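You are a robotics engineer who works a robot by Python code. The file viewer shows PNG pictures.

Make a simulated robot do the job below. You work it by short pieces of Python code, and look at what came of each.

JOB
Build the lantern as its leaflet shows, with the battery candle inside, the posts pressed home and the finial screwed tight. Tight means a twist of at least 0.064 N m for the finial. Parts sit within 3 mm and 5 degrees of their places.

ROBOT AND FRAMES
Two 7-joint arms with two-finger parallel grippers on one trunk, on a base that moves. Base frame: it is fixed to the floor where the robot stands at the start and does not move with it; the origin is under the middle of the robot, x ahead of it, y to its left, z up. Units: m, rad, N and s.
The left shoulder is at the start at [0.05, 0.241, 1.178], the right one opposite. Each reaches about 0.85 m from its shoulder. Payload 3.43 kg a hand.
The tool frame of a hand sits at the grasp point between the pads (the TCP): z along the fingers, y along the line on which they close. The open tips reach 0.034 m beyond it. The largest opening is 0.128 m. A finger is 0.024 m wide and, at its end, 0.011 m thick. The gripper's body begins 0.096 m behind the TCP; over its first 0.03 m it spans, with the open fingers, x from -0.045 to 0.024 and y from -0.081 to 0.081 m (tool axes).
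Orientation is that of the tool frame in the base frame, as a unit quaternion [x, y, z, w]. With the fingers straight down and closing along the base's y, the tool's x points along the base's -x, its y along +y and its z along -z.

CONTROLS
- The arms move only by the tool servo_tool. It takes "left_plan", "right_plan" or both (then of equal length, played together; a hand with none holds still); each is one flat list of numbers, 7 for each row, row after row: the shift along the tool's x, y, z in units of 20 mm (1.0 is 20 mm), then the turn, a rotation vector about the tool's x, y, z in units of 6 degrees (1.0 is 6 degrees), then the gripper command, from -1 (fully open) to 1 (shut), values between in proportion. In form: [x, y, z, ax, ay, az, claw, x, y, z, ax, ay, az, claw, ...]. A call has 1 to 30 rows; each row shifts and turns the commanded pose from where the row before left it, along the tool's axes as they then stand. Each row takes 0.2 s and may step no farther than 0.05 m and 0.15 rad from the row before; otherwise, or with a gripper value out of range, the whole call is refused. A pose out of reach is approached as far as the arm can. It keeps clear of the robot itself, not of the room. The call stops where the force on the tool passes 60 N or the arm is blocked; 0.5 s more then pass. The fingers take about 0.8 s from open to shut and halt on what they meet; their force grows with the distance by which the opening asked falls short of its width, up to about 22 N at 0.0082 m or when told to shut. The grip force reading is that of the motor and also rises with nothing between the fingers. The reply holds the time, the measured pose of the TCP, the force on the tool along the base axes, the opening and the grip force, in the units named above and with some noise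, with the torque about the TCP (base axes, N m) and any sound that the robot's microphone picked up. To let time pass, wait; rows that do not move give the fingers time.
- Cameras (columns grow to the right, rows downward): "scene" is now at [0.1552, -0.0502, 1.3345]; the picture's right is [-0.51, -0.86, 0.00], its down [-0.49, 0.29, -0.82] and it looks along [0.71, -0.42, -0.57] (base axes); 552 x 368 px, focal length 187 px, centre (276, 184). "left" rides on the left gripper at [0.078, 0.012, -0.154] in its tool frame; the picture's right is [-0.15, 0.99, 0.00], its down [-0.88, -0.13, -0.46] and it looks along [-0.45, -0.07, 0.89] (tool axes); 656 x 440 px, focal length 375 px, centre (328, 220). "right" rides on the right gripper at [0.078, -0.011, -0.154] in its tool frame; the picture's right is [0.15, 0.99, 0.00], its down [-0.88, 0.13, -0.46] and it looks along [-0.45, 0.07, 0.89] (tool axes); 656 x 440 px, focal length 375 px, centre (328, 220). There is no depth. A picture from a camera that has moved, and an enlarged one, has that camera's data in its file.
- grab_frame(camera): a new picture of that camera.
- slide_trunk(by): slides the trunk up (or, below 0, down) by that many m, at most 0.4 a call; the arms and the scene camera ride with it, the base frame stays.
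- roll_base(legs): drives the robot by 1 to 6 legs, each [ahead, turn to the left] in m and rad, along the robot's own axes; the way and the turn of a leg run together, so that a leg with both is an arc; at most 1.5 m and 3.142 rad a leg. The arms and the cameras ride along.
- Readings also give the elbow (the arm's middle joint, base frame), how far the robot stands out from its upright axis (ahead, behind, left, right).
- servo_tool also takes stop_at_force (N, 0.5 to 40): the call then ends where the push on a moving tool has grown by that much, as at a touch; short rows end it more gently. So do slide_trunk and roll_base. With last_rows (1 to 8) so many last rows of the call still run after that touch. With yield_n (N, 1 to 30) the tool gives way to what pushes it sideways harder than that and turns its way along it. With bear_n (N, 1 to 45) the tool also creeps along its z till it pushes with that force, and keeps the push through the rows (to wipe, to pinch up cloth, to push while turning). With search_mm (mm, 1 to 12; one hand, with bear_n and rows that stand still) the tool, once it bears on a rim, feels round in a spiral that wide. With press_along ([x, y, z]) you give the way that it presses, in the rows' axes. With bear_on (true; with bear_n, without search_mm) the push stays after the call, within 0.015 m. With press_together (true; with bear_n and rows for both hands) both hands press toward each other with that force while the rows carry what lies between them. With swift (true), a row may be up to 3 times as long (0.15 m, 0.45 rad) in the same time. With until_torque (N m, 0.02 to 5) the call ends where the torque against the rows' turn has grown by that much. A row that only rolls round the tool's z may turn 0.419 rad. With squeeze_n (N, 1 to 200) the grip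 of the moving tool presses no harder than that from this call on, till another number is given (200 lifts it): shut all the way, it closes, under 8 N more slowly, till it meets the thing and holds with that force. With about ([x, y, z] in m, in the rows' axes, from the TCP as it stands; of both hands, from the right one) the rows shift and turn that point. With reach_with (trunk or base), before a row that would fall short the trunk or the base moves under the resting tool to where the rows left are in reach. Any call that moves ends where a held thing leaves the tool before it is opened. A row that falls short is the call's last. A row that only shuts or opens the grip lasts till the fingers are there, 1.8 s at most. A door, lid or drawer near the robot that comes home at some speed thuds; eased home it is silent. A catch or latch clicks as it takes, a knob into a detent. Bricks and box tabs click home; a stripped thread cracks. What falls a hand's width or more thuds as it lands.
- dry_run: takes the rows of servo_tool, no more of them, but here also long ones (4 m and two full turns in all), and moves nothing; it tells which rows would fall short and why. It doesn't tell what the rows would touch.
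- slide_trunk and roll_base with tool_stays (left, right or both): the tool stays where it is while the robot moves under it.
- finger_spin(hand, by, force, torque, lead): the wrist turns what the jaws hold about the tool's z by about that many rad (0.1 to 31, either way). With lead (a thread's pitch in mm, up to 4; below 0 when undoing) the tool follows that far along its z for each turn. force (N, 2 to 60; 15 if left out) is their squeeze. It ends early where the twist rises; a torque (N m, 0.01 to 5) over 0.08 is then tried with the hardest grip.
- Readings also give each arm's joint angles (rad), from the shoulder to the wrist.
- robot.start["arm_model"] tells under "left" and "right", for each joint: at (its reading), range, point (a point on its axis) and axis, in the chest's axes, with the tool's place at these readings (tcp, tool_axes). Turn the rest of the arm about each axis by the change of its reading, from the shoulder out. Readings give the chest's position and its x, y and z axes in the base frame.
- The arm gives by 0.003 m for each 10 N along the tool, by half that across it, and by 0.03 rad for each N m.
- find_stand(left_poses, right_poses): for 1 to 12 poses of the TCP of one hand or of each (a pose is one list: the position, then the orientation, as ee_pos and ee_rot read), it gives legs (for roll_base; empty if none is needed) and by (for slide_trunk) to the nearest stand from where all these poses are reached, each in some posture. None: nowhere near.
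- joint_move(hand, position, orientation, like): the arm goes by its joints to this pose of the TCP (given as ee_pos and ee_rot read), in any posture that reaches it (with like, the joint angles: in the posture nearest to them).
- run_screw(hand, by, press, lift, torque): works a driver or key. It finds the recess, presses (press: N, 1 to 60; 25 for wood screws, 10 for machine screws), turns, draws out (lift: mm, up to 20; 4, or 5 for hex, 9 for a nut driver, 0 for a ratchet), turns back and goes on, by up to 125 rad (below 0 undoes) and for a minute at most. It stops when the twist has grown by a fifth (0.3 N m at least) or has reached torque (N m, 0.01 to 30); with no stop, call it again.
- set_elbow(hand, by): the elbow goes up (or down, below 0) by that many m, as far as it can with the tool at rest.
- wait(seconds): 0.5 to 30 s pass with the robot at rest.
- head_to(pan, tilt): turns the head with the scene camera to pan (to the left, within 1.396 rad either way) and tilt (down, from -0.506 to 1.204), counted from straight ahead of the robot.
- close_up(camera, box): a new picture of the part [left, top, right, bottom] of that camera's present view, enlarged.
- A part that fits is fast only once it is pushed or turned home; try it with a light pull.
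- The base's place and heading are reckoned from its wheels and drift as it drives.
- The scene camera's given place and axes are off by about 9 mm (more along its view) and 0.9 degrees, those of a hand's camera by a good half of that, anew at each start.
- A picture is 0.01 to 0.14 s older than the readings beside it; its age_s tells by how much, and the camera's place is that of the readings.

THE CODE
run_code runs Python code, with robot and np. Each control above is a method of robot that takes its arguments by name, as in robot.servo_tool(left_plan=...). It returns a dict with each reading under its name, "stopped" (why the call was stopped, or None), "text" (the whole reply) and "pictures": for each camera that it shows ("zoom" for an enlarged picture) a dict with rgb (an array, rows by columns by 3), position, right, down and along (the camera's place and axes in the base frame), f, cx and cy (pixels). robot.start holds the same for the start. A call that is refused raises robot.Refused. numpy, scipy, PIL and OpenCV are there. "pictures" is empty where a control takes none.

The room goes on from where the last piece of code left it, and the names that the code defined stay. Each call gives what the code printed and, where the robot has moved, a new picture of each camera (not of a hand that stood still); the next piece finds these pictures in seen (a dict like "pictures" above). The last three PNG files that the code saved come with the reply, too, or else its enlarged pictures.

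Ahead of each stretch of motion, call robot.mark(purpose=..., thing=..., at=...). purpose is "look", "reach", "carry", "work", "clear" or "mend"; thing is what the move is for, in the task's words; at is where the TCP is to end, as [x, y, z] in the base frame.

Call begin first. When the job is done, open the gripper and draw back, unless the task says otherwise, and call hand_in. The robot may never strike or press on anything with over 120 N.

Request:
begin()

```text
The code runs in /workdir/runs/start0.
clock: 0.0
left_ee_pos: [0.3958, 0.4007, 1.1482]
left_ee_rot: [0.0, 1.0, 0.0, 0.0]
left_wrist_force: [1.6, -0.1, 0.1]
left_moment: [-0.03, -0.02, -0.02]
left_gripper_width: 0.1278
left_grasp_force: 0.0
left_joint angles: [-0.251, 2.157, 0.482, 1.698, 2.157, -1.656, 0.37]
left_elbow: [0.1147, 0.4936, 1.3485]
right_ee_pos: [0.3324, -0.2901, 1.2468]
right_ee_rot: [0.0, 1.0, 0.0, -0.001]
right_wrist_force: [0.1, -0.4, 0.5]
right_moment: [0.01, -0.01, -0.04]
right_gripper_width: 0.128
right_grasp_force: 0.0
right_joint angles: [-0.147, 2.328, 0.744, 1.77, -0.703, 1.812, -2.477]
right_elbow: [0.0975, -0.456, 1.3968]
trunk travel left (down, up): [-0.349, 0.052]
robot x, y, heading: [-0.0011, -0.0005, -0.003]
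stands out: [0.441, 0.28, 0.565, 0.532]
chest position: [-0.0006, 0.0001, 1.1784]
chest axes: [[1.0, 0.0, 0.0], [0.0, 1.0, 0.0], [0.0, 0.0, 1.0]]
head pan, tilt: [-0.532, 0.6]
at 0 s; pictures: scene, right, left
```

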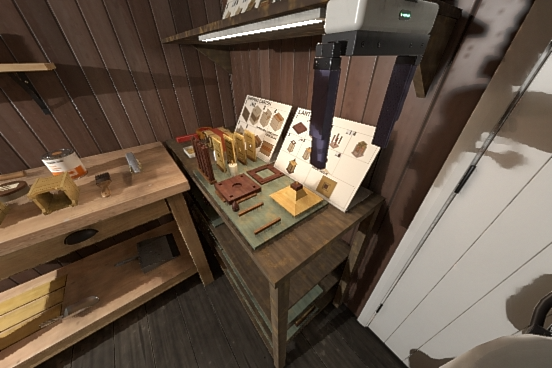

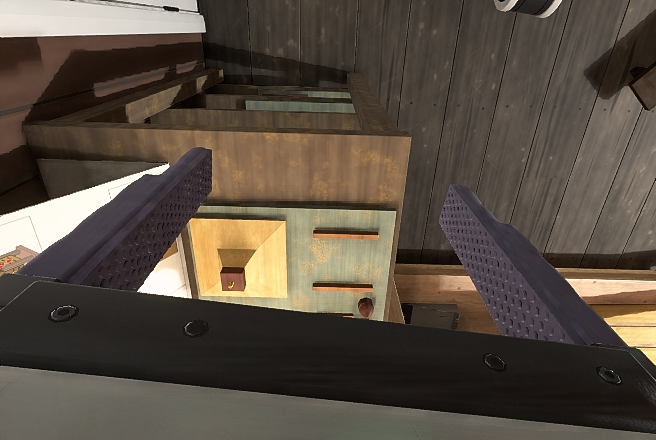

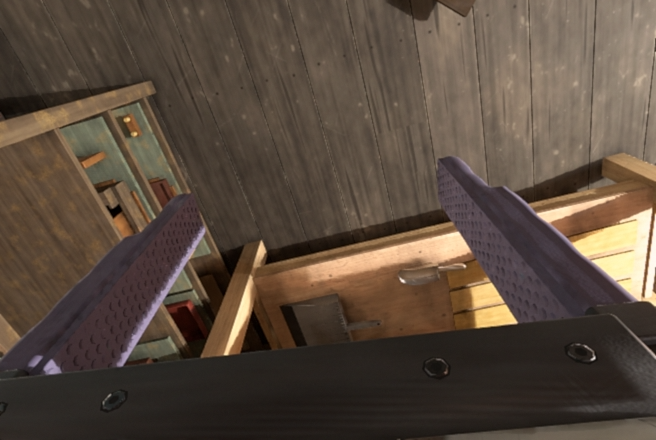

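```python
from PIL import Image
import json
def save(p,name,scale=1):
    im=Image.fromarray(p['rgb'])
    if scale!=1: im=im.resize((int(im.width*scale),int(im.height*scale)),Image.LANCZOS)
    im.save(name)
print(robot.start.keys())
print(robot.start['arm_model'])
r=robot.close_up(camera='scene',box=[225,85,305,175]); p=r['pictures']['zoom']; print(p['rgb'].shape,{k:v for k,v in p.items() if k!='rgb'}); save(p,'a.png')
r=robot.close_up(camera='scene',box=[270,100,390,220]); save(r['pictures']['zoom'],'b.png')
r=robot.close_up(camera='scene',box=[170,115,330,255]); save(r['pictures']['zoom'],'c.png')
print(r['text'])
```

```text
dict_keys(['stopped', 'text', 'clock', 'left_ee_pos', 'left_ee_rot', 'left_wrist_force', 'left_moment', 'left_gripper_width', 'left_grasp_force', 'left_joint angles', 'left_elbow', 'right_ee_pos', 'right_ee_rot', 'right_wrist_force', 'right_moment', 'right_gripper_width', 'right_grasp_force', 'right_joint angles', 'right_elbow', 'trunk travel left (down, up)', 'robot x, y, heading', 'stands out', 'chest position', 'chest axes', 'head pan, tilt', 'pictures', 'arm_model'])
{'left': {'at': [-0.2508, 2.1581, 0.48223, 1.69733, 2.15793, -1.65597, 0.36966], 'range': [[-1.15192, 2.96706], [-0.40143, 2.56563], [-2.56563, 2.56563], [0.03491, 2.51327], [-2.86234, 2.86234], [-2.00713, 2.00713], [-3.00197, 3.00197]], 'point': [[0.05, 0.1768, 0.0], [0.05, 0.2412, 0.0], [0.0628, 0.3186, 0.0499], [0.1117, 0.4941, 0.1695], [0.206, 0.4754, 0.1887], [0.3956, 0.402, 0.206], [0.3956, 0.4019, 0.151]], 'axis': [[0.0, -1.0, 0.0], [0.9687, 0.0, -0.2482], [-0.1375, -0.8325, -0.5368], [0.2662, 0.4909, -0.8295], [-0.9291, 0.36, -0.0851], [-0.3613, -0.9325, 0.0001], [0.0, 0.0001, 1.0]], 'slides': [False, False, False, False, False, False, False], 'tcp': [0.3956, 0.4019, -0.03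], 'tool_axes': [[-1.0, 0.0, 0.0], [0.0, 1.0, -0.0001], [0.0, -0.0001, -1.0]]}, 'right': {'at': [-0.14661, 2.32792, 0.74368, 1.76907, -0.70319, 1.81113, -2.47697], 'range': [[-1.15192, 2.96706], [-0.40143, 2.56563], [-2.56563, 2.56563], [0.03491, 2.51327], [-2.86234, 2.86234], [-2.00713, 2.00713], [-3.00197, 3.00197]], 'point': [[0.05, -0.1767, 0.0], [0.05, -0.2411, 0.0], [0.0593, -0.3087, 0.0632], [0.0971, -0.4572, 0.2182], [0.1756, -0.4121, 0.2559], [0.3316, -0.2899, 0.3044], [0.3316, -0.2899, 0.2494]], 'axis': [[0.0, -1.0, 0.0], [-0.9893, 0.0, 0.1461], [0.1003, -0.7268, 0.6795], [-0.5916, 0.5055, 0.6281], [0.7645, 0.599, 0.238], [-0.6168, 0.7872, 0.0], [0.0001, 0.0, -1.0]], 'slides': [False, False, False, False, False, False, False], 'tcp': [0.3316, -0.2899, 0.0684], 'tool_axes': [[-1.0, 0.0001, -0.0001], [0.0001, 1.0, 0.0], [0.0001, 0.0, -1.0]]}}
(368, 552, 3) {'position': array([ 0.1552, -0.0502,  1.3345]), 'right': array([-0.5074, -0.8617,  0.    ]), 'down': array([-0.4871,  0.2868, -0.8249]), 'along': array([ 0.7109, -0.4185, -0.5652]), 'f': 765.9, 'cx': 321.0, 'cy': 404.8, 'age_s': 0.108}
2.63 times; it has an f, cx and cy of its own
at 0 s; pictures: a.png, b.png, c.png
```

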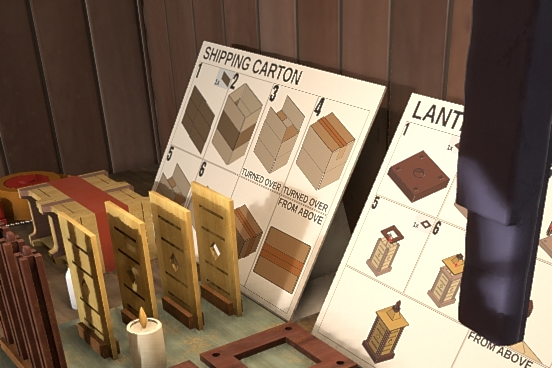

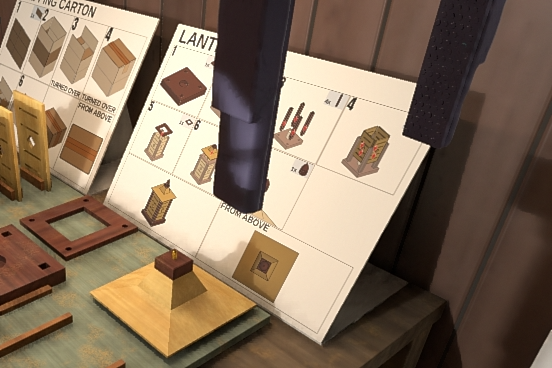

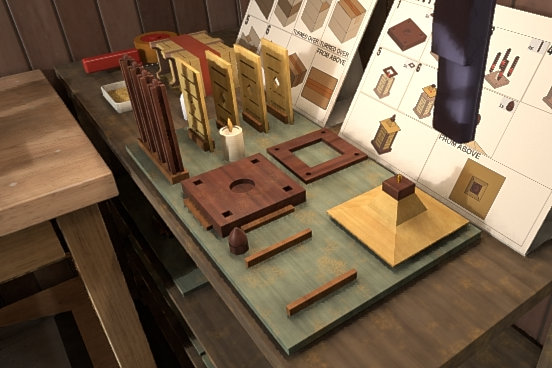

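```python
def zoom(cam,box,name,scale=2):
    r=robot.close_up(camera=cam,box=box); p=r['pictures']['zoom']; save(p,name,scale); return p
Z={}
Z['a']=zoom('scene',[180,120,270,180],'a.png')
Z['b']=zoom('scene',[205,160,295,220],'b.png')
Z['c']=zoom('scene',[235,175,340,245],'c.png')
S0=robot.start['pictures']
for k in S0: print(k,{a:b for a,b in S0[k].items() if a!='rgb'})
```

```text
scene {'position': array([ 0.1552, -0.0502,  1.3345]), 'right': array([-0.5074, -0.8617,  0.    ]), 'down': array([-0.4871,  0.2868, -0.8249]), 'along': array([ 0.7109, -0.4185, -0.5652]), 'f': 187.3, 'cx': 276.0, 'cy': 184.0, 'age_s': 0.108}
right {'position': array([ 0.2541, -0.3002,  1.3999]), 'right': array([-1.468e-01,  9.891e-01,  2.000e-04]), 'down': array([0.8804, 0.1305, 0.4558]), 'along': array([ 0.4509,  0.0671, -0.8901]), 'f': 375.2, 'cx': 328.0, 'cy': 220.0, 'age_s': 0.102}
left {'position': array([0.3176, 0.4143, 1.3042]), 'right': array([1.461e-01, 9.892e-01, 8.000e-04]), 'down': array([ 0.8806, -0.1305,  0.4555]), 'along': array([ 0.4507, -0.0659, -0.8902]), 'f': 375.2, 'cx': 328.0, 'cy': 220.0, 'age_s': 0.123}
at 0 s; pictures: a.png, b.png, c.png
```

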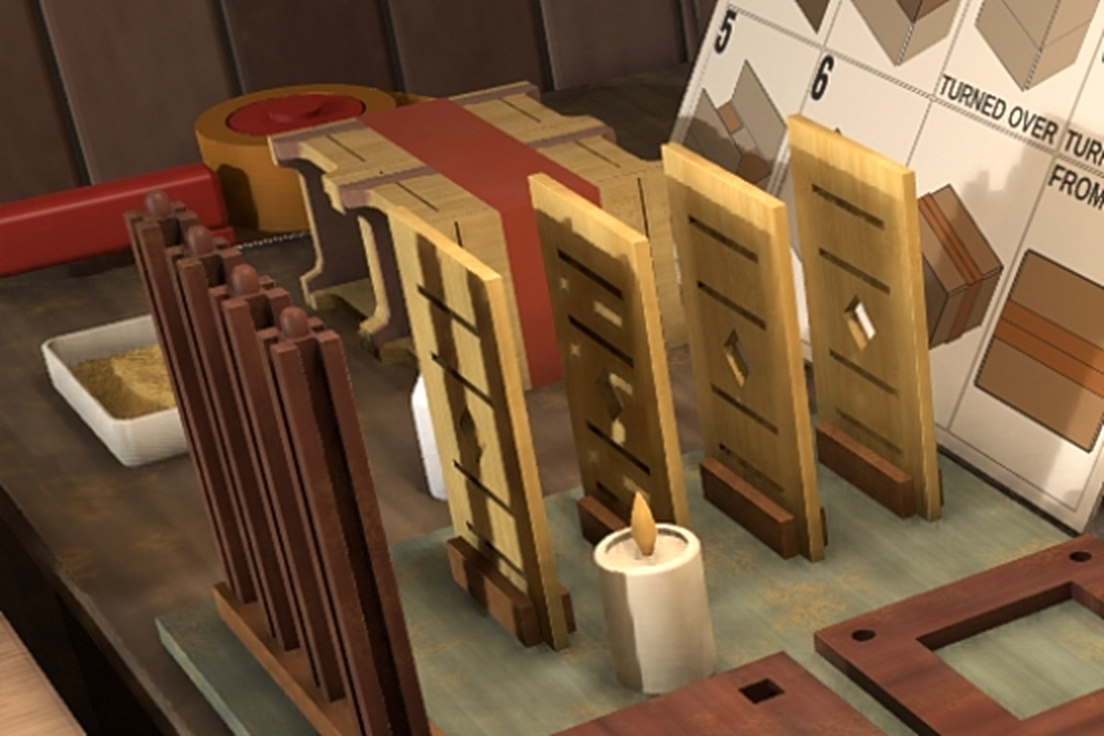

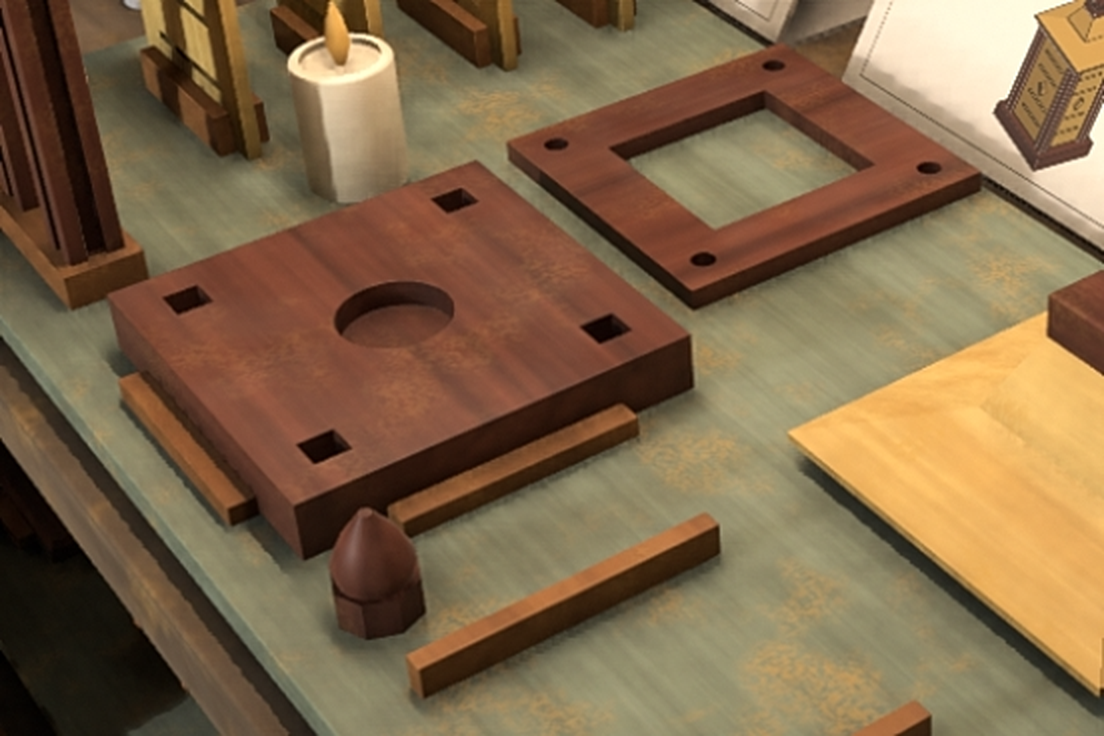

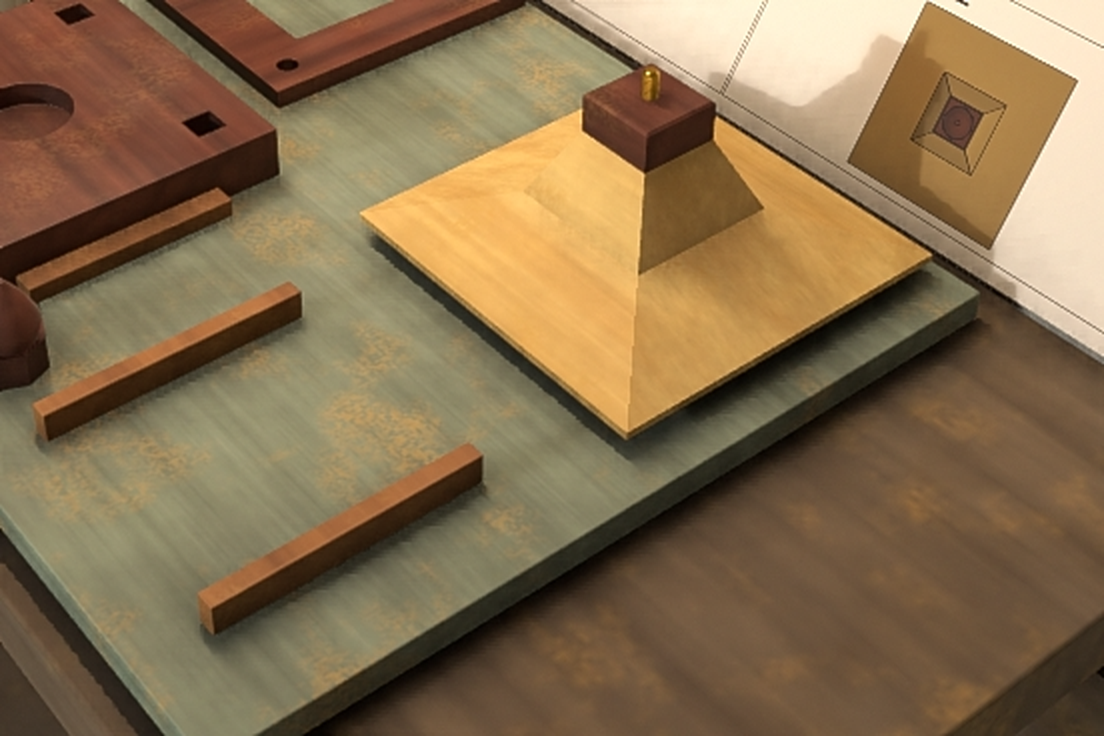

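```python
np.set_printoptions(precision=4,suppress=True,linewidth=150)
def ray(p,u,v):
    d=np.array(p['along'])+np.array(p['right'])*(u-p['cx'])/p['f']+np.array(p['down'])*(v-p['cy'])/p['f']
    return np.array(p['position'],float),d/np.linalg.norm(d)
def tri(*obs):
    A=np.zeros((3,3));b=np.zeros(3);R=[]
    for p,u,v in obs:
        o,d=ray(p,u,v);M=np.eye(3)-np.outer(d,d);A+=M;b+=M@o;R.append((o,d))
    x=np.linalg.solve(A,b)
    return x,[round(float(np.linalg.norm(np.cross(x-o,d))),4) for o,d in R]
def onz(p,u,v,z):
    o,d=ray(p,u,v);return o+d*(z-o[2])/d[2]
def proj(p,X):
    d=np.array(X)-np.array(p['position']);z=d@np.array(p['along'])
    return np.stack([p['cx']+p['f']*(d@np.array(p['right']))/z,p['cy']+p['f']*(d@np.array(p['down']))/z],-1)
Z['r']=zoom('right',[170,170,410,330],'a.png')
print(tri((S0['scene'],271,283),(S0['right'],411,136)))
Z['l1']=zoom('scene',[280,105,325,135],'b.png')
Z['l2']=zoom('scene',[325,120,385,160],'c.png')
```

```text
(array([ 0.3721, -0.1632,  0.8701]), [0.0003, 0.0003])
at 0 s; pictures: a.png, b.png, c.png
```

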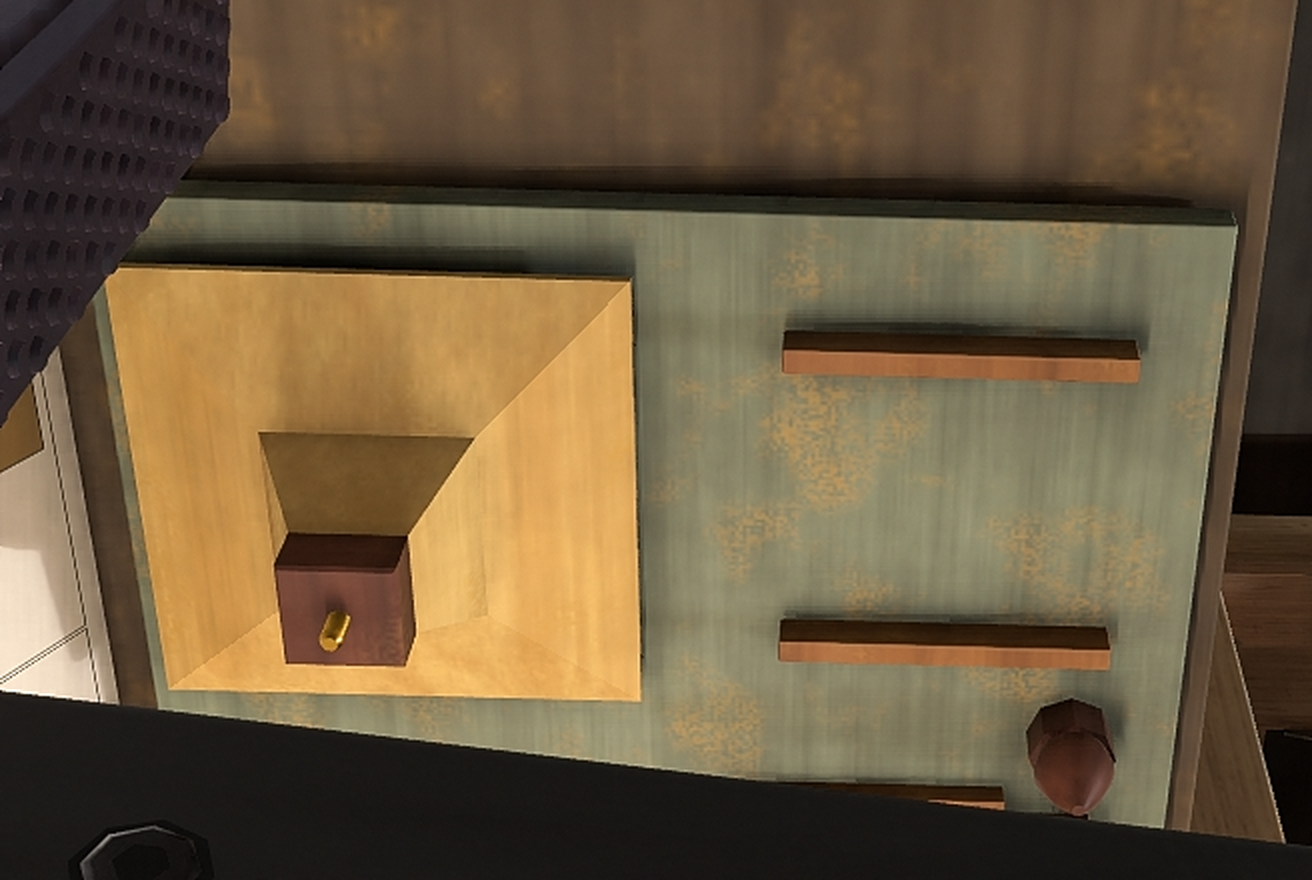

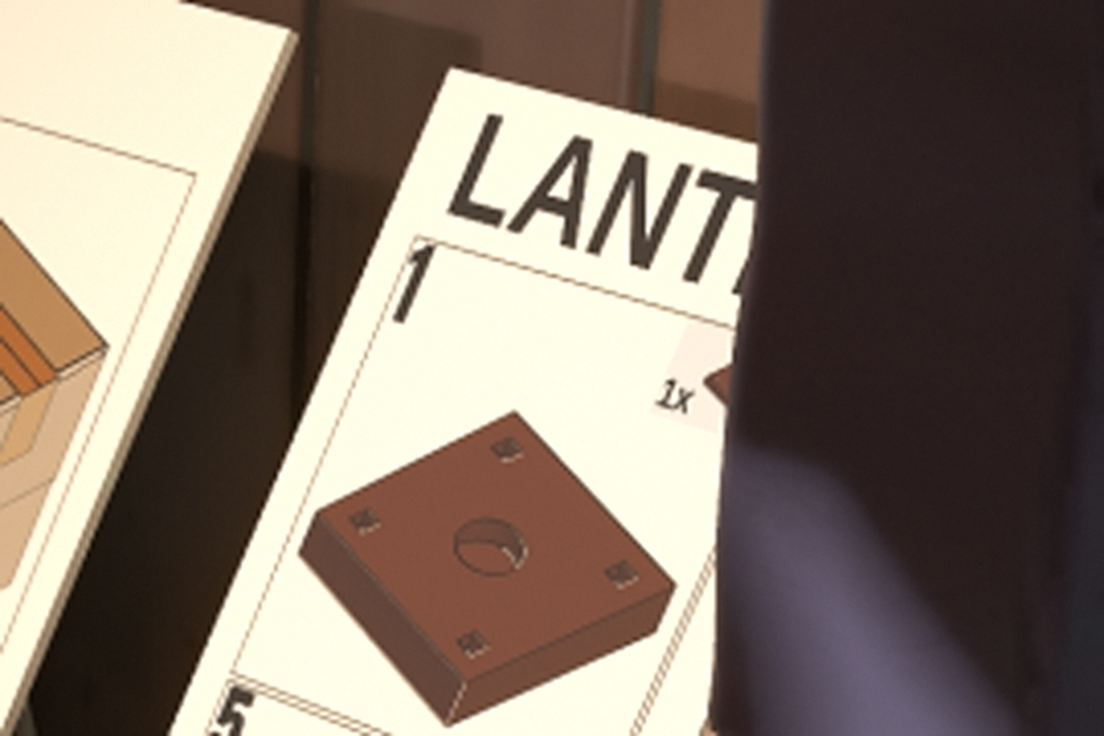

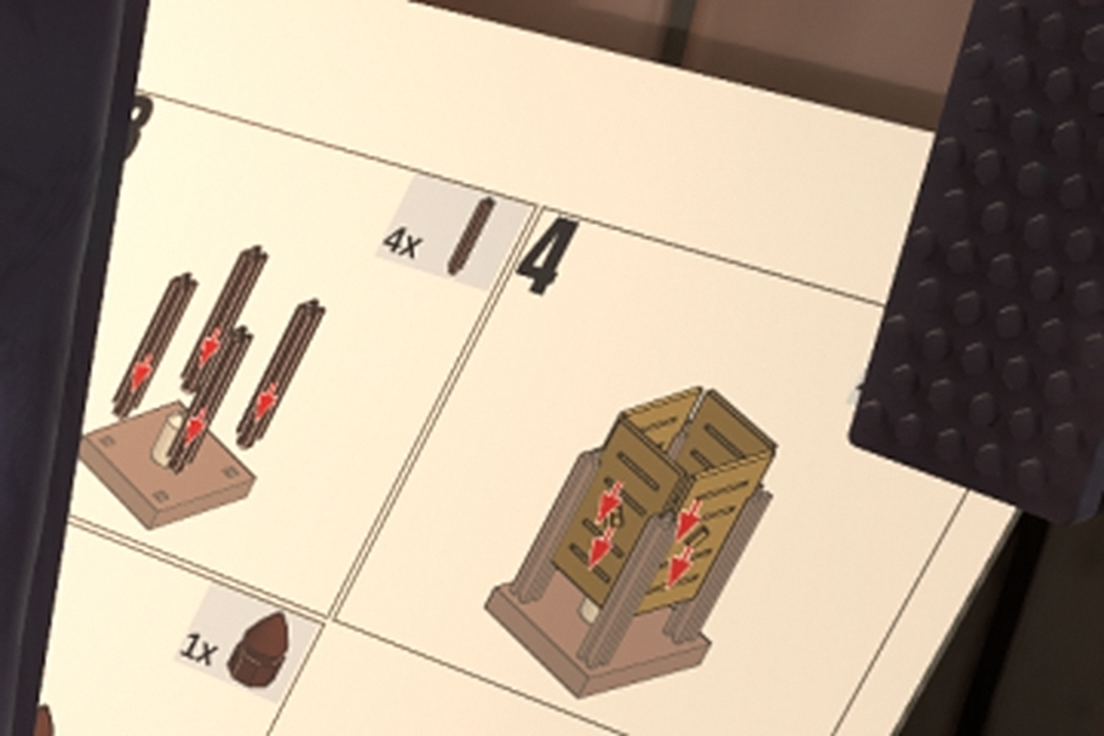

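```python
def h(p,u,v): return (p,u/2,v/2)
print('stud tip',tri(h(Z['c'],651,68),h(Z['r'],330,645)))
print('roof corner near',tri(h(Z['c'],628,433),h(Z['r'],630,282)))
print('roof corner left',tri(h(Z['c'],361,214),h(Z['r'],640,701)))
print('rail1 end',tri(h(Z['c'],211,607),h(Z['r'],1139,359)))
print('rail1 end',tri(h(Z['c'],483,457),h(Z['r'],783,349)))
print('rail2 end',tri(h(Z['c'],43,417),h(Z['r'],1110,650)))
print('finial tip',tri(h(Z['b'],368,510),h(Z['r'],1079,808)))
zb=0.885
for n,p,u,v,z in [('base N',Z['b'],303,558,zb),('base E',Z['b'],693,387,zb),('base Ntop',Z['b'],296,505,zb+.024),('base Etop',Z['b'],691,335,zb+.024),('base far',Z['b'],476,160,zb+.024),('base W',Z['b'],108,294,zb+.024),
  ('frame n',Z['b'],694,309,zb),('frame e',Z['b'],980,191,zb),('frame w',Z['b'],509,161,zb),('candle',Z['b'],358,185,zb),('rack',Z['b'],72,308,zb),('rack',Z['b'],148,279,zb),('rackfar',Z['a'],219,615,zb),('board far',Z['a'],158,618,zb),
  ('p1',Z['a'],562,648,zb),('p3',Z['a'],816,560,zb),('p4',Z['a'],934,519,zb),('board E',Z['c'],978,293,zb)]:
    print(n,onz(p,u/2,v/2,z))
s=S0['scene']
for n,u,v,z in [('table near',271,283,.87),('table right',385,197,.87),('table far',168,141,.87),('tableleg floor',280,366,0),('bench corner',188,181,.87),('bench front',0,240,.87),('bench leg',209,286,0),('bench back',161,143,.87),('door',358,320,0),('door',410,366,0)]:
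    print(n,onz(s,u,v,z))
s=S0['left']
print(tri((S0['scene'],209,286),(S0['left'],255,242)))
print(onz(s,255,242,0),onz(s,615,158,0),onz(s,150,85,0))
```

```text
stud tip (array([ 0.5924, -0.3896,  0.9722]), [0.0037, 0.0037])
roof corner near (array([ 0.5119, -0.3272,  0.9036]), [0.0046, 0.0046])
roof corner left (array([ 0.6548, -0.3108,  0.9013]), [0.0052, 0.0052])
rail1 end (array([ 0.5149, -0.1859,  0.9036]), [0.0048, 0.0048])
rail1 end (array([ 0.5269, -0.2835,  0.9026]), [0.0047, 0.0047])
rail2 end (array([ 0.6145, -0.1738,  0.9016]), [0.0055, 0.0055])
finial tip (array([ 0.6541, -0.1778,  0.9276]), [0.0051, 0.0051])
base N [ 0.6869 -0.1678  0.885 ]
base E [ 0.7039 -0.3057  0.885 ]
base Ntop [ 0.6819 -0.1674  0.909 ]
base Etop [ 0.6998 -0.3041  0.909 ]
base far [ 0.8356 -0.2865  0.909 ]
base W [ 0.8175 -0.1499  0.909 ]
frame n [ 0.7437 -0.3262  0.885 ]
frame e [ 0.7585 -0.4522  0.885 ]
frame w [ 0.867  -0.3103  0.885 ]
candle [ 0.8794 -0.2551  0.885 ]
rack [ 0.8526 -0.1426  0.885 ]
rack [ 0.857  -0.1701  0.885 ]
rackfar [ 1.0099 -0.1217  0.885 ]
board far [ 1.0195 -0.1009  0.885 ]
p1 [ 0.9182 -0.2285  0.885 ]
p3 [ 0.9332 -0.3388  0.885 ]
p4 [ 0.941 -0.395  0.885]
board E [ 0.5164 -0.4863  0.885 ]
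table near [ 0.3719 -0.1634  0.87  ]
table right [ 0.4401 -0.7219  0.87  ]
table far [ 1.5337 -0.0347  0.87  ]
tableleg floor [ 0.3766 -0.2047  0.    ]
bench corner [ 0.9606 -0.0655  0.87  ]
bench front [0.9064 0.4859 0.87  ]
bench leg [0.9802 0.0102 0.    ]
bench back [1.5187 0.0075 0.87  ]
door [ 0.31   -0.7237  0.    ]
door [ 0.0327 -0.7887  0.    ]
(array([ 1.0281,  0.0087, -0.0359]), [0.0221, 0.0221])
[1.0333 0.0126 0.    ] [0.8812 1.3772 0.    ] [ 0.3974 -0.1896  0.    ]
at 0 s; pictures: none, as the robot has not moved
```

```python
Z['sh']=zoom('scene',[150,0,470,213],'a.png')
Z['fl']=zoom('right',[400,0,656,171],'b.png')
Z['be']=zoom('scene',[0,40,240,260],'c.png')
print(onz(S0['right'],525,8,0.05),onz(S0['right'],525,8,1.25),onz(S0['right'],640,90,0),onz(S0['left'],450,10,0))
```

```text
[0.1087 0.3029 0.05  ] [ 0.238  -0.2332  1.25  ] [0.2859 0.8279 0.    ] [0.3237 0.7888 0.    ]
at 0 s; pictures: a.png, b.png, c.png
```

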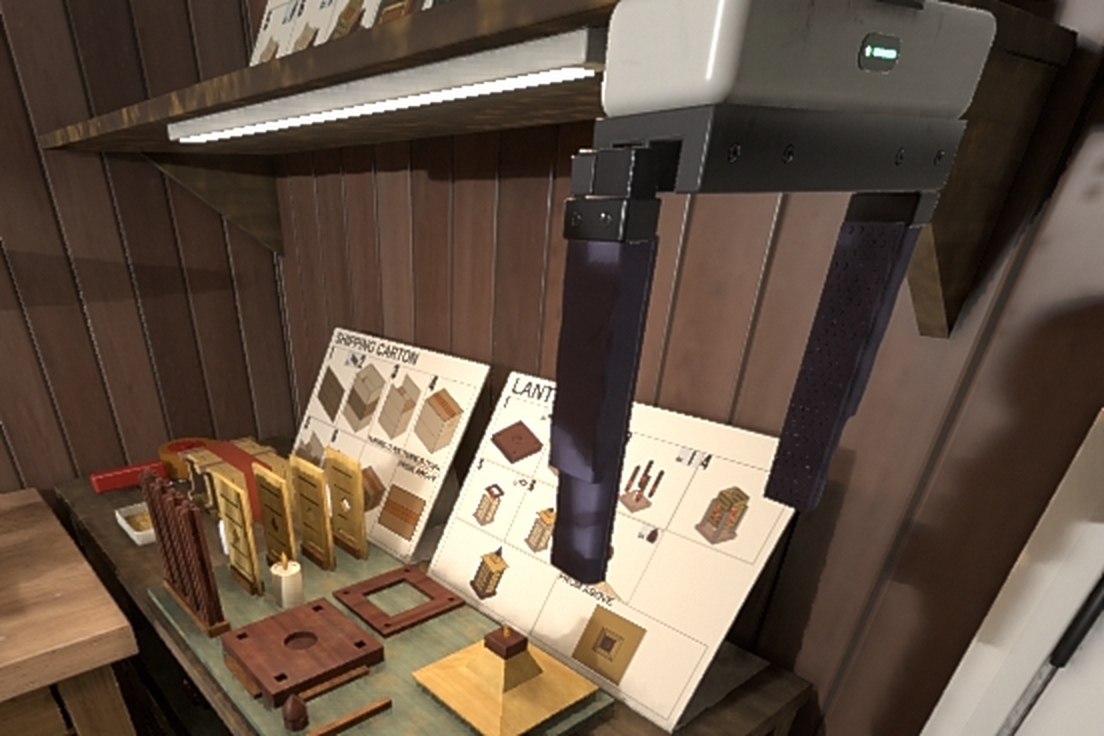

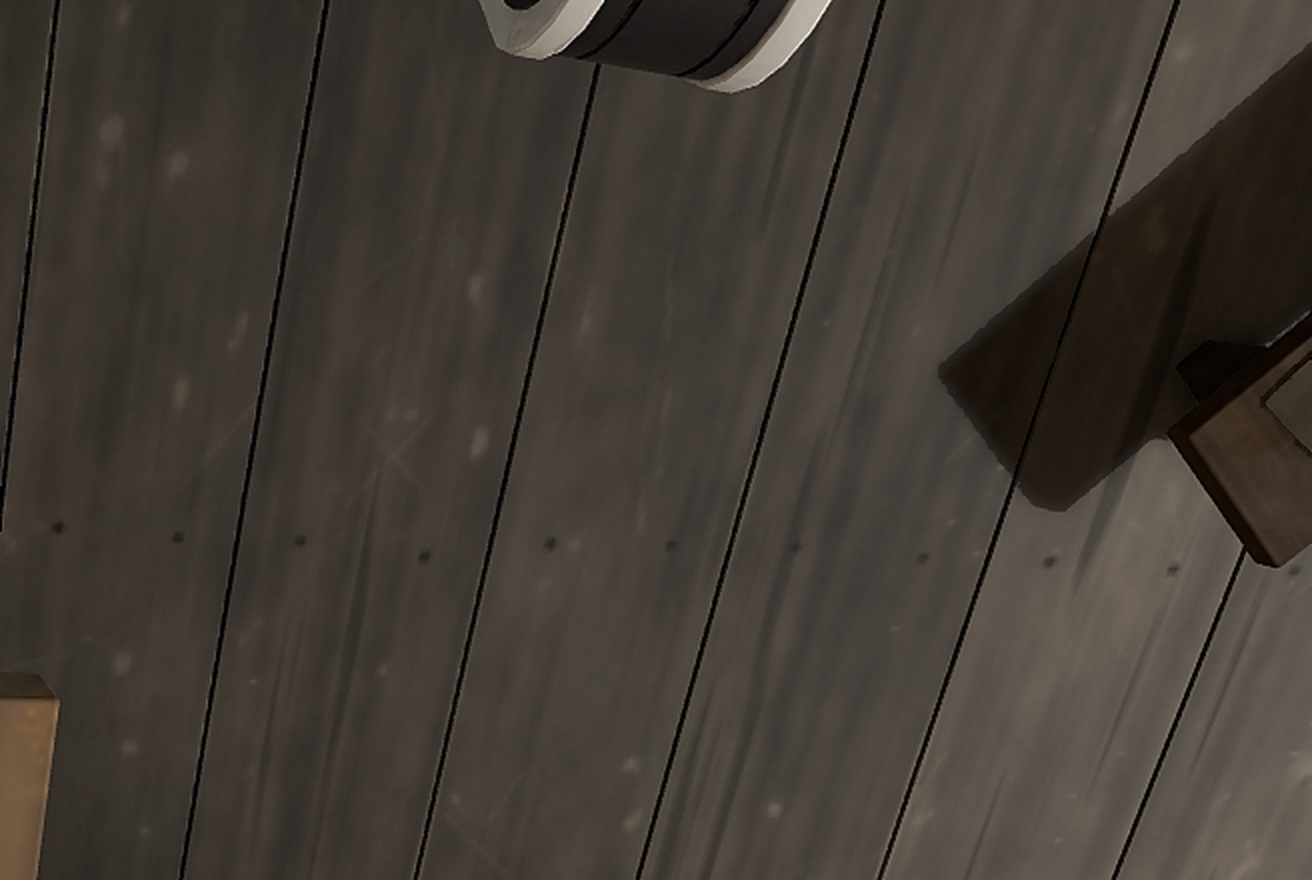

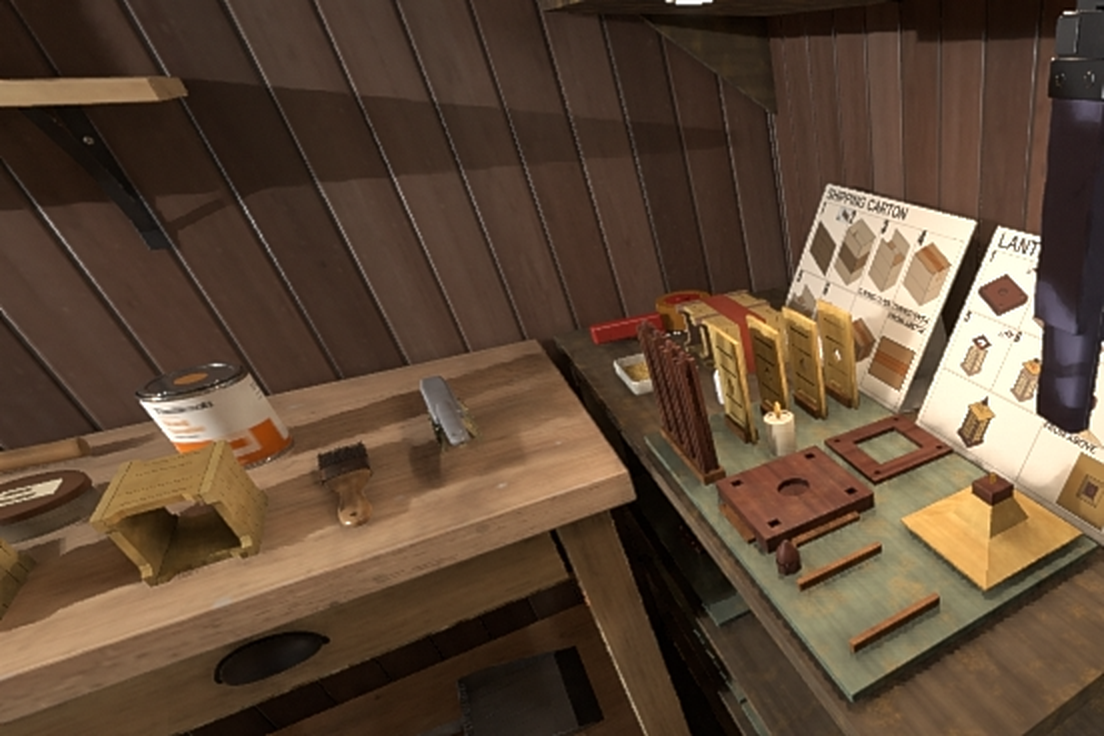

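```python
from scipy.spatial.transform import Rotation as Rot
from scipy.optimize import least_squares
th=np.radians(7.0); eu=np.array([np.cos(th),np.sin(th),0]); ev=np.array([np.sin(th),-np.cos(th),0]); O=np.array([.372,-.163,0])
def onplane(p,u,v,n,c):
    o,d=ray(p,u,v);return o+d*(c-o@n)/(d@n)
def uv(X): return np.array([(X-O)@eu,(X-O)@ev,X[2]])
print(uv(np.array([1.5337,-.0347,.87])),uv(np.array([.44,-.7219,.87])))
for u,v in [(43,148),(275,153),(280,255),(150,153)]:
    print(uv(onplane(Z['sh'],u/2,v/2,eu,O@eu+1.17)))
for u,v in [(1072,62),(945,335),(275,153),(600,122)]:
    print(uv(onplane(Z['sh'],u/2,v/2,ev,O@ev+.57)))
for z in (1.39,1.40,1.41):
  print([uv(onz(Z['sh'],u/2,v/2,z)) for u,v in [(43,148),(600,10),(300,85)]])
def Rdown(yaw): return Rot.from_euler('z',yaw)*Rot.from_quat([0,1,0,0])
q=lambda a: list(Rdown(np.radians(a)).as_quat())
poses=[[.98,-.39,1.02]+q(7),[.98,-.39,1.08]+q(7),[1.0,-.137,1.02]+q(7),[1.0,-.137,1.08]+q(7),[.76,-.227,1.22]+q(7),[.81,-.22,1.22]+q(-83),[.592,-.39,.96]+q(7),[.654,-.178,.92]+q(7),[.81,-.38,.92]+q(7)]
print(robot.find_stand(right_poses=poses)['text'])
print(robot.find_stand(left_poses=poses)['text'])
```

```text
[1.1687 0.0142 0.87  ] [-0.0006  0.563   0.87  ]
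[1.17   0.1441 1.3911]
[1.17   0.5388 1.3945]
[1.17   0.5247 1.2309]
[1.17   0.3079 1.3889]
[-0.0001  0.57    1.4085]
[0.0086 0.57   1.2342]
[1.2332 0.57   1.3973]
[0.4176 0.57   1.3993]
[array([1.1425, 0.1384, 1.39  ]), array([0.0213, 0.1095, 1.39  ]), array([0.2709, 0.1173, 1.39  ])]
[array([1.3846, 0.1883, 1.4   ]), array([0.0614, 0.1541, 1.4   ]), array([0.356 , 0.1634, 1.4   ])]
[array([1.6267, 0.2381, 1.41  ]), array([0.1015, 0.1988, 1.41  ]), array([0.4412, 0.2094, 1.41  ])]
legs: [[0.0, 0.321], [0.7115, 0.0], [0.0, -0.059]]
by: 0.0
legs: [[0.0, 0.278], [0.546, 0.0], [0.0, -1.848]]
by: 0.0
at 0 s; pictures: scene
```

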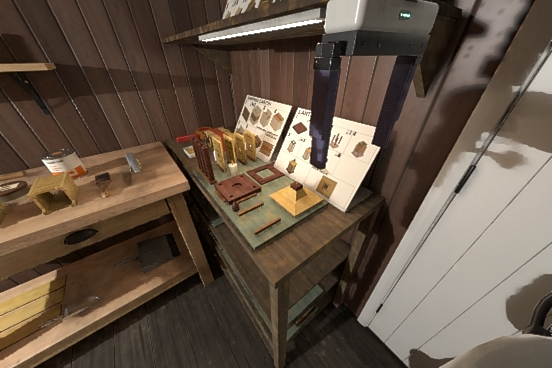

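```python
robot.mark(purpose='look',thing='the floor between the robot and the table',at=[0.3324,-0.2901,1.2468])
r=robot.head_to(pan=-0.3,tilt=1.2)
print(r['text'])
S1=robot.grab_frame(camera='scene')['pictures']['scene']; save(S1,'a.png',2)
print({a:b for a,b in S1.items() if a!='rgb'})
```

```text
clock: 1.4
left_ee_pos: [0.3958, 0.4007, 1.1482]
left_ee_rot: [0.0, 1.0, 0.0, 0.0]
left_wrist_force: [-0.5, 0.0, 0.0]
left_moment: [0.0, 0.0, -0.02]
left_gripper_width: 0.1278
left_grasp_force: 0.1
left_joint angles: [-0.251, 2.157, 0.482, 1.698, 2.157, -1.656, 0.37]
left_elbow: [0.1147, 0.4936, 1.3485]
right_ee_pos: [0.3324, -0.2901, 1.2468]
right_ee_rot: [0.0, 1.0, 0.0, -0.001]
right_wrist_force: [-0.4, 0.5, 0.1]
right_moment: [-0.01, 0.01, -0.02]
right_gripper_width: 0.128
right_grasp_force: 0.1
right_joint angles: [-0.147, 2.328, 0.744, 1.77, -0.703, 1.812, -2.477]
right_elbow: [0.0975, -0.456, 1.3968]
trunk travel left (down, up): [-0.349, 0.052]
robot x, y, heading: [-0.0011, -0.0005, -0.003]
stands out: [0.441, 0.28, 0.565, 0.532]
chest position: [-0.0006, 0.0001, 1.1784]
chest axes: [[1.0, 0.0, 0.0], [0.0, 1.0, 0.0], [0.0, 0.0, 1.0]]
head pan, tilt: [-0.302, 1.201]
{'position': array([ 0.1278, -0.018 ,  1.2852]), 'right': array([-0.2971, -0.9548,  0.    ]), 'down': array([-0.89  ,  0.2769, -0.3622]), 'along': array([ 0.3459, -0.1076, -0.9321]), 'f': 187.3, 'cx': 276.0, 'cy': 184.0, 'age_s': 0.101}
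at 1 s; pictures: scene, a.png
```

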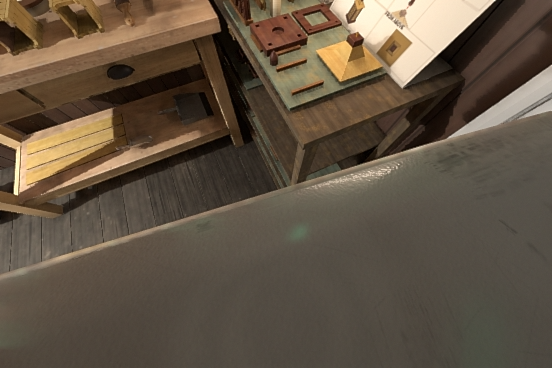

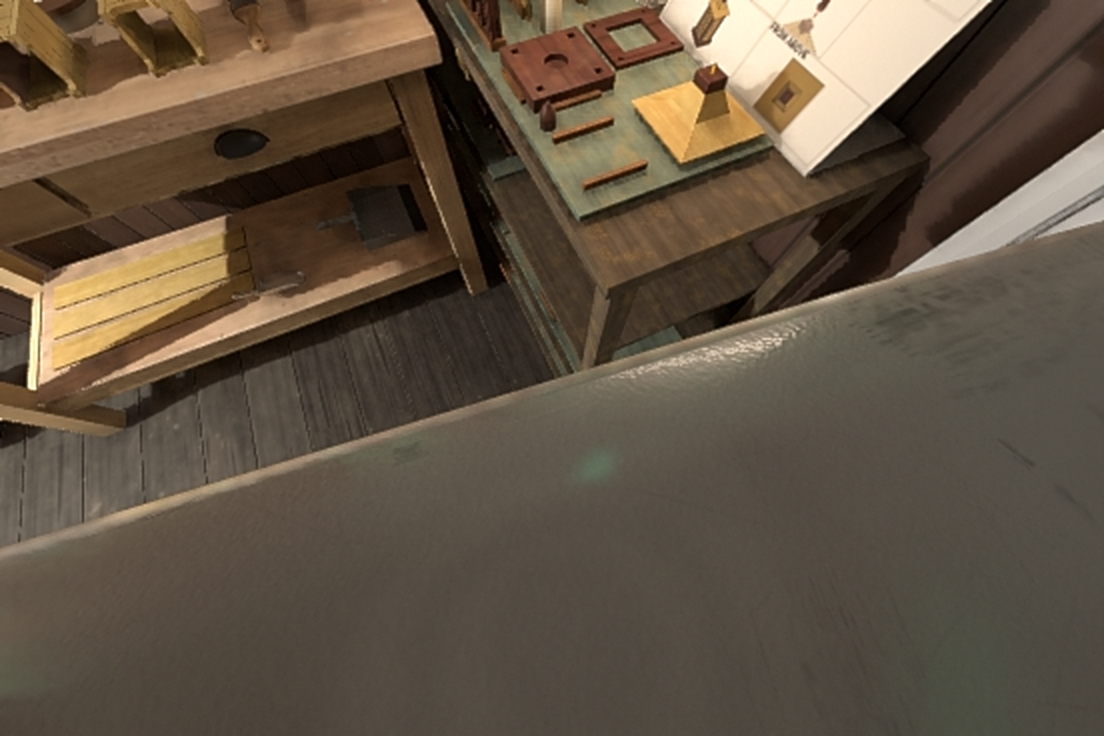

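```python
Z['l7']=zoom('scene',[335,0,455,80],'c.png')
Z['s1a']=robot.close_up(camera='scene',box=[190,0,340,100])['pictures']['zoom']
robot.mark(purpose='look',thing='the shelf over the lantern parts',at=[0.3324,-0.2901,1.2468])
r=robot.head_to(pan=-0.6,tilt=0.0)
S2=robot.grab_frame(camera='scene')['pictures']['scene']; save(S2,'a.png',2)
print({a:b for a,b in S2.items() if a!='rgb'})
Z['s2a']=zoom('scene',[150,80,420,260],'b.png')
```

```text
{'position': array([ 0.1548, -0.058 ,  1.3969]), 'right': array([-0.5646, -0.8253,  0.    ]), 'down': array([-0.0006,  0.0004, -1.    ]), 'along': array([ 0.8253, -0.5646, -0.0007]), 'f': 187.3, 'cx': 276.0, 'cy': 184.0, 'age_s': 0.126}
at 3 s; pictures: scene, c.png, a.png, b.png
```

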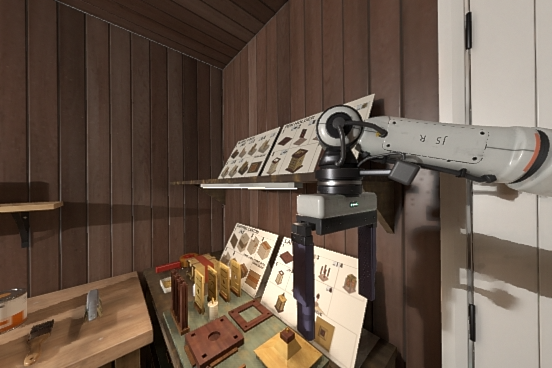

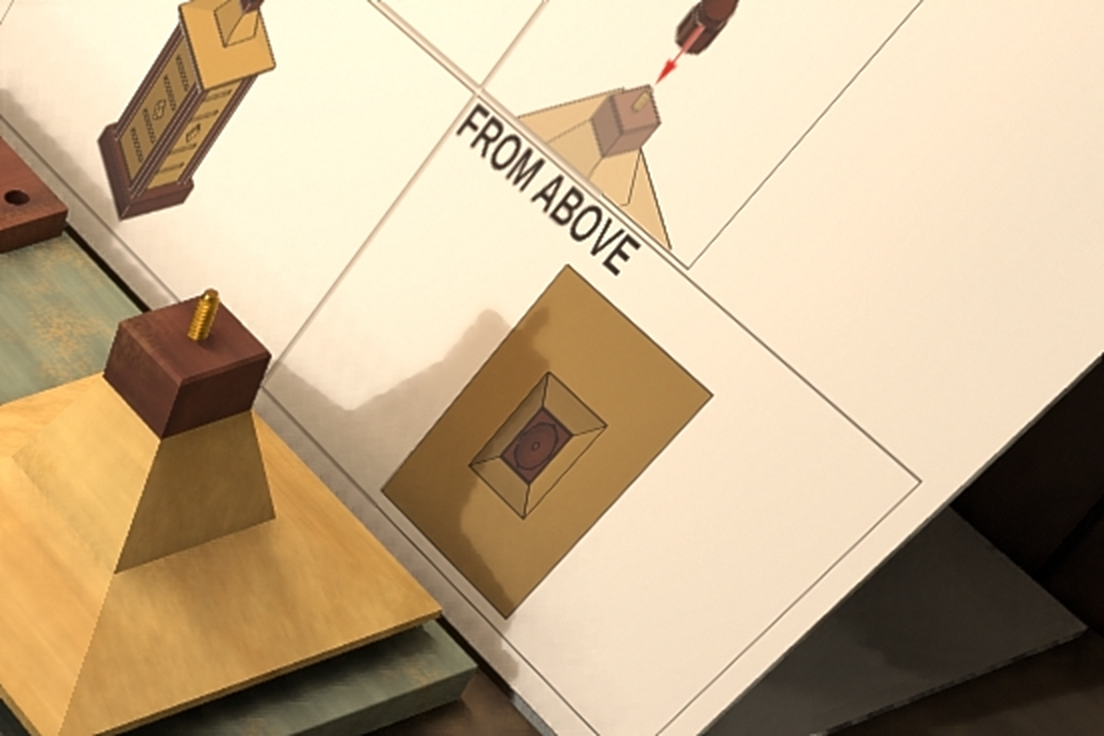

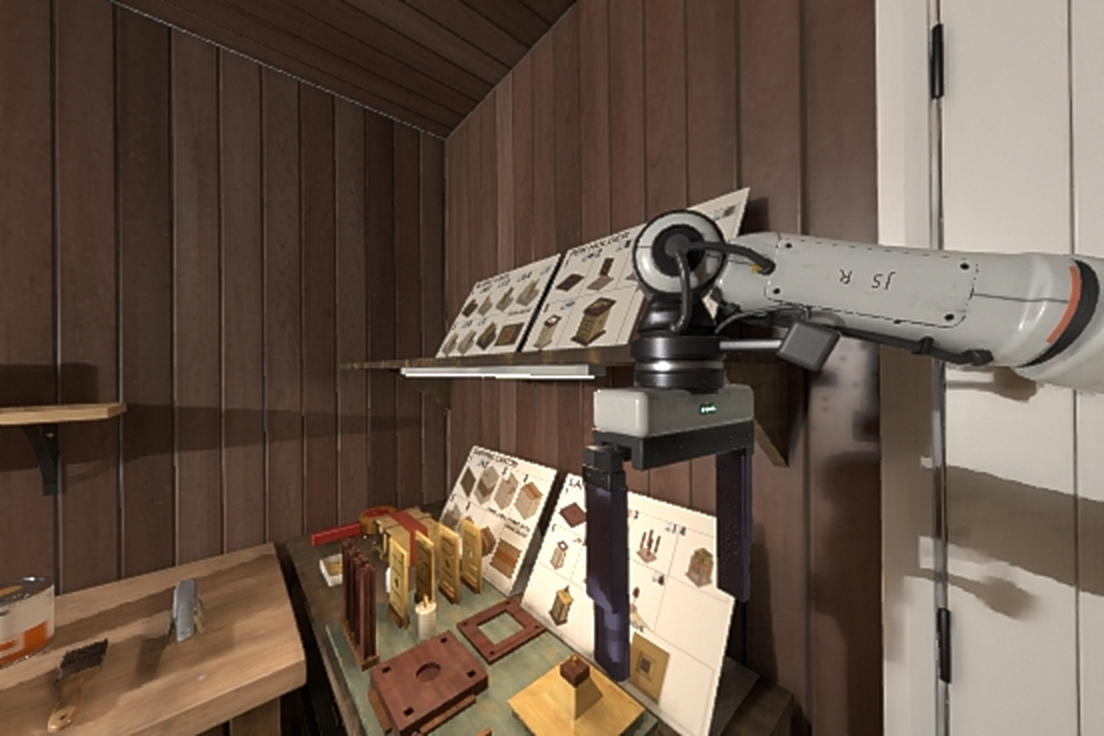

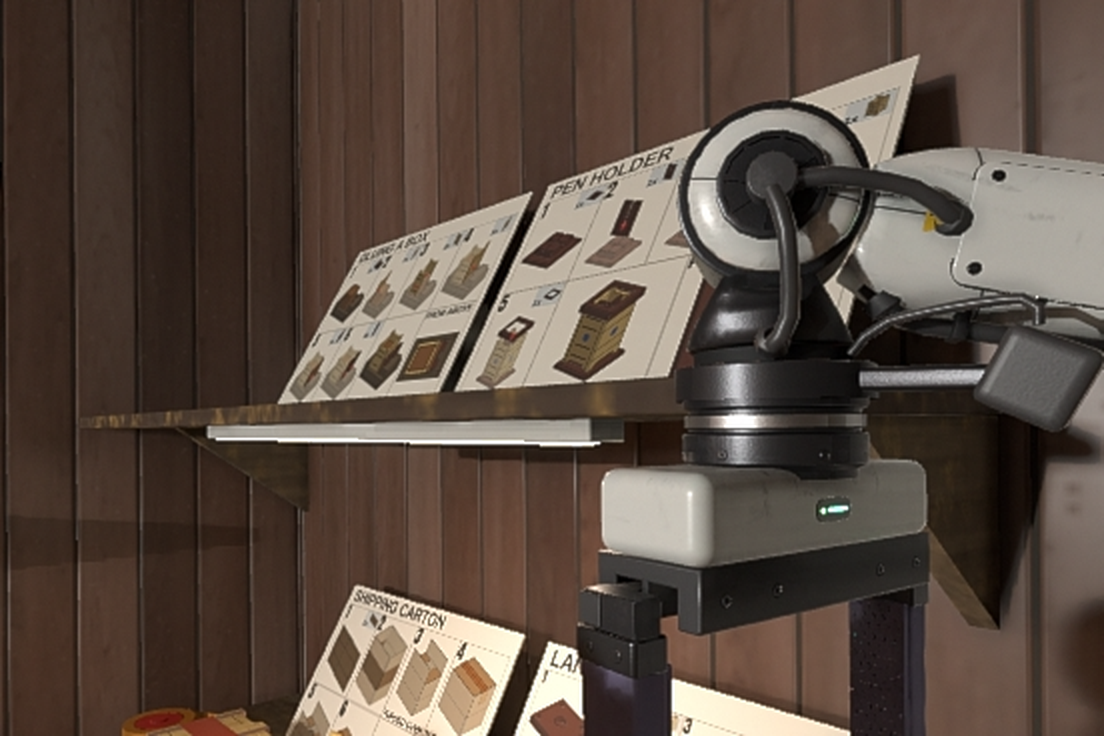

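```python
Z['s2b']=zoom('scene',[160,130,310,230],'a.png')
Z['s2c']=zoom('scene',[290,130,440,230],'b.png')
Z['lf']=zoom('left',[360,0,520,107],'c.png',1)
def corr(p,rv,t=(0,0,0)):
    M=np.stack([p['right'],p['down'],p['along']],1)
    U,_,Vt=np.linalg.svd(M);M=U@Vt
    M2=M@Rot.from_rotvec(rv).as_matrix()
    q=dict(p);q['right'],q['down'],q['along']=M2.T;q['position']=p['position']+M@np.array(t);return q
f=lambda x:[ray(corr(Z['s2a'],[x[0],0,x[1]]),u/2,v/2)[1][2] for u,v in [(80,428),(680,417),(995,414)]]
x=least_squares(f,[0,0]).x;print(np.degrees(x),f(x)); rvs=[x[0],0,x[1]]
c=corr(Z['sh'],rvs)
for z in (1.394,1.397,1.40):
  print([uv(onz(c,u/2,v/2,z)) for u,v in [(43,148),(600,8),(300,84),(1072,62),(275,153)]])
```

```text
[-0.2988  0.9058] [np.float64(-0.0005219957652639504), np.float64(0.0013486109681955156), np.float64(-0.0010202953996382032)]
[array([1.2043, 0.1651, 1.394 ]), array([0.0435, 0.1402, 1.394 ]), array([0.3136, 0.1474, 1.394 ]), array([-0.0235,  0.5114,  1.394 ]), array([1.2508, 0.5959, 1.394 ])]
[array([1.2751, 0.1804, 1.397 ]), array([0.0559, 0.1542, 1.397 ]), array([0.3396, 0.1618, 1.397 ]), array([-0.0145,  0.5441,  1.397 ]), array([1.324 , 0.6329, 1.397 ])]
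[array([1.346 , 0.1957, 1.4   ]), array([0.0682, 0.1683, 1.4   ]), array([0.3655, 0.1762, 1.4   ]), array([-0.0056,  0.5769,  1.4   ]), array([1.3972, 0.6699, 1.4   ])]
at 3 s; pictures: a.png, b.png, c.png
```

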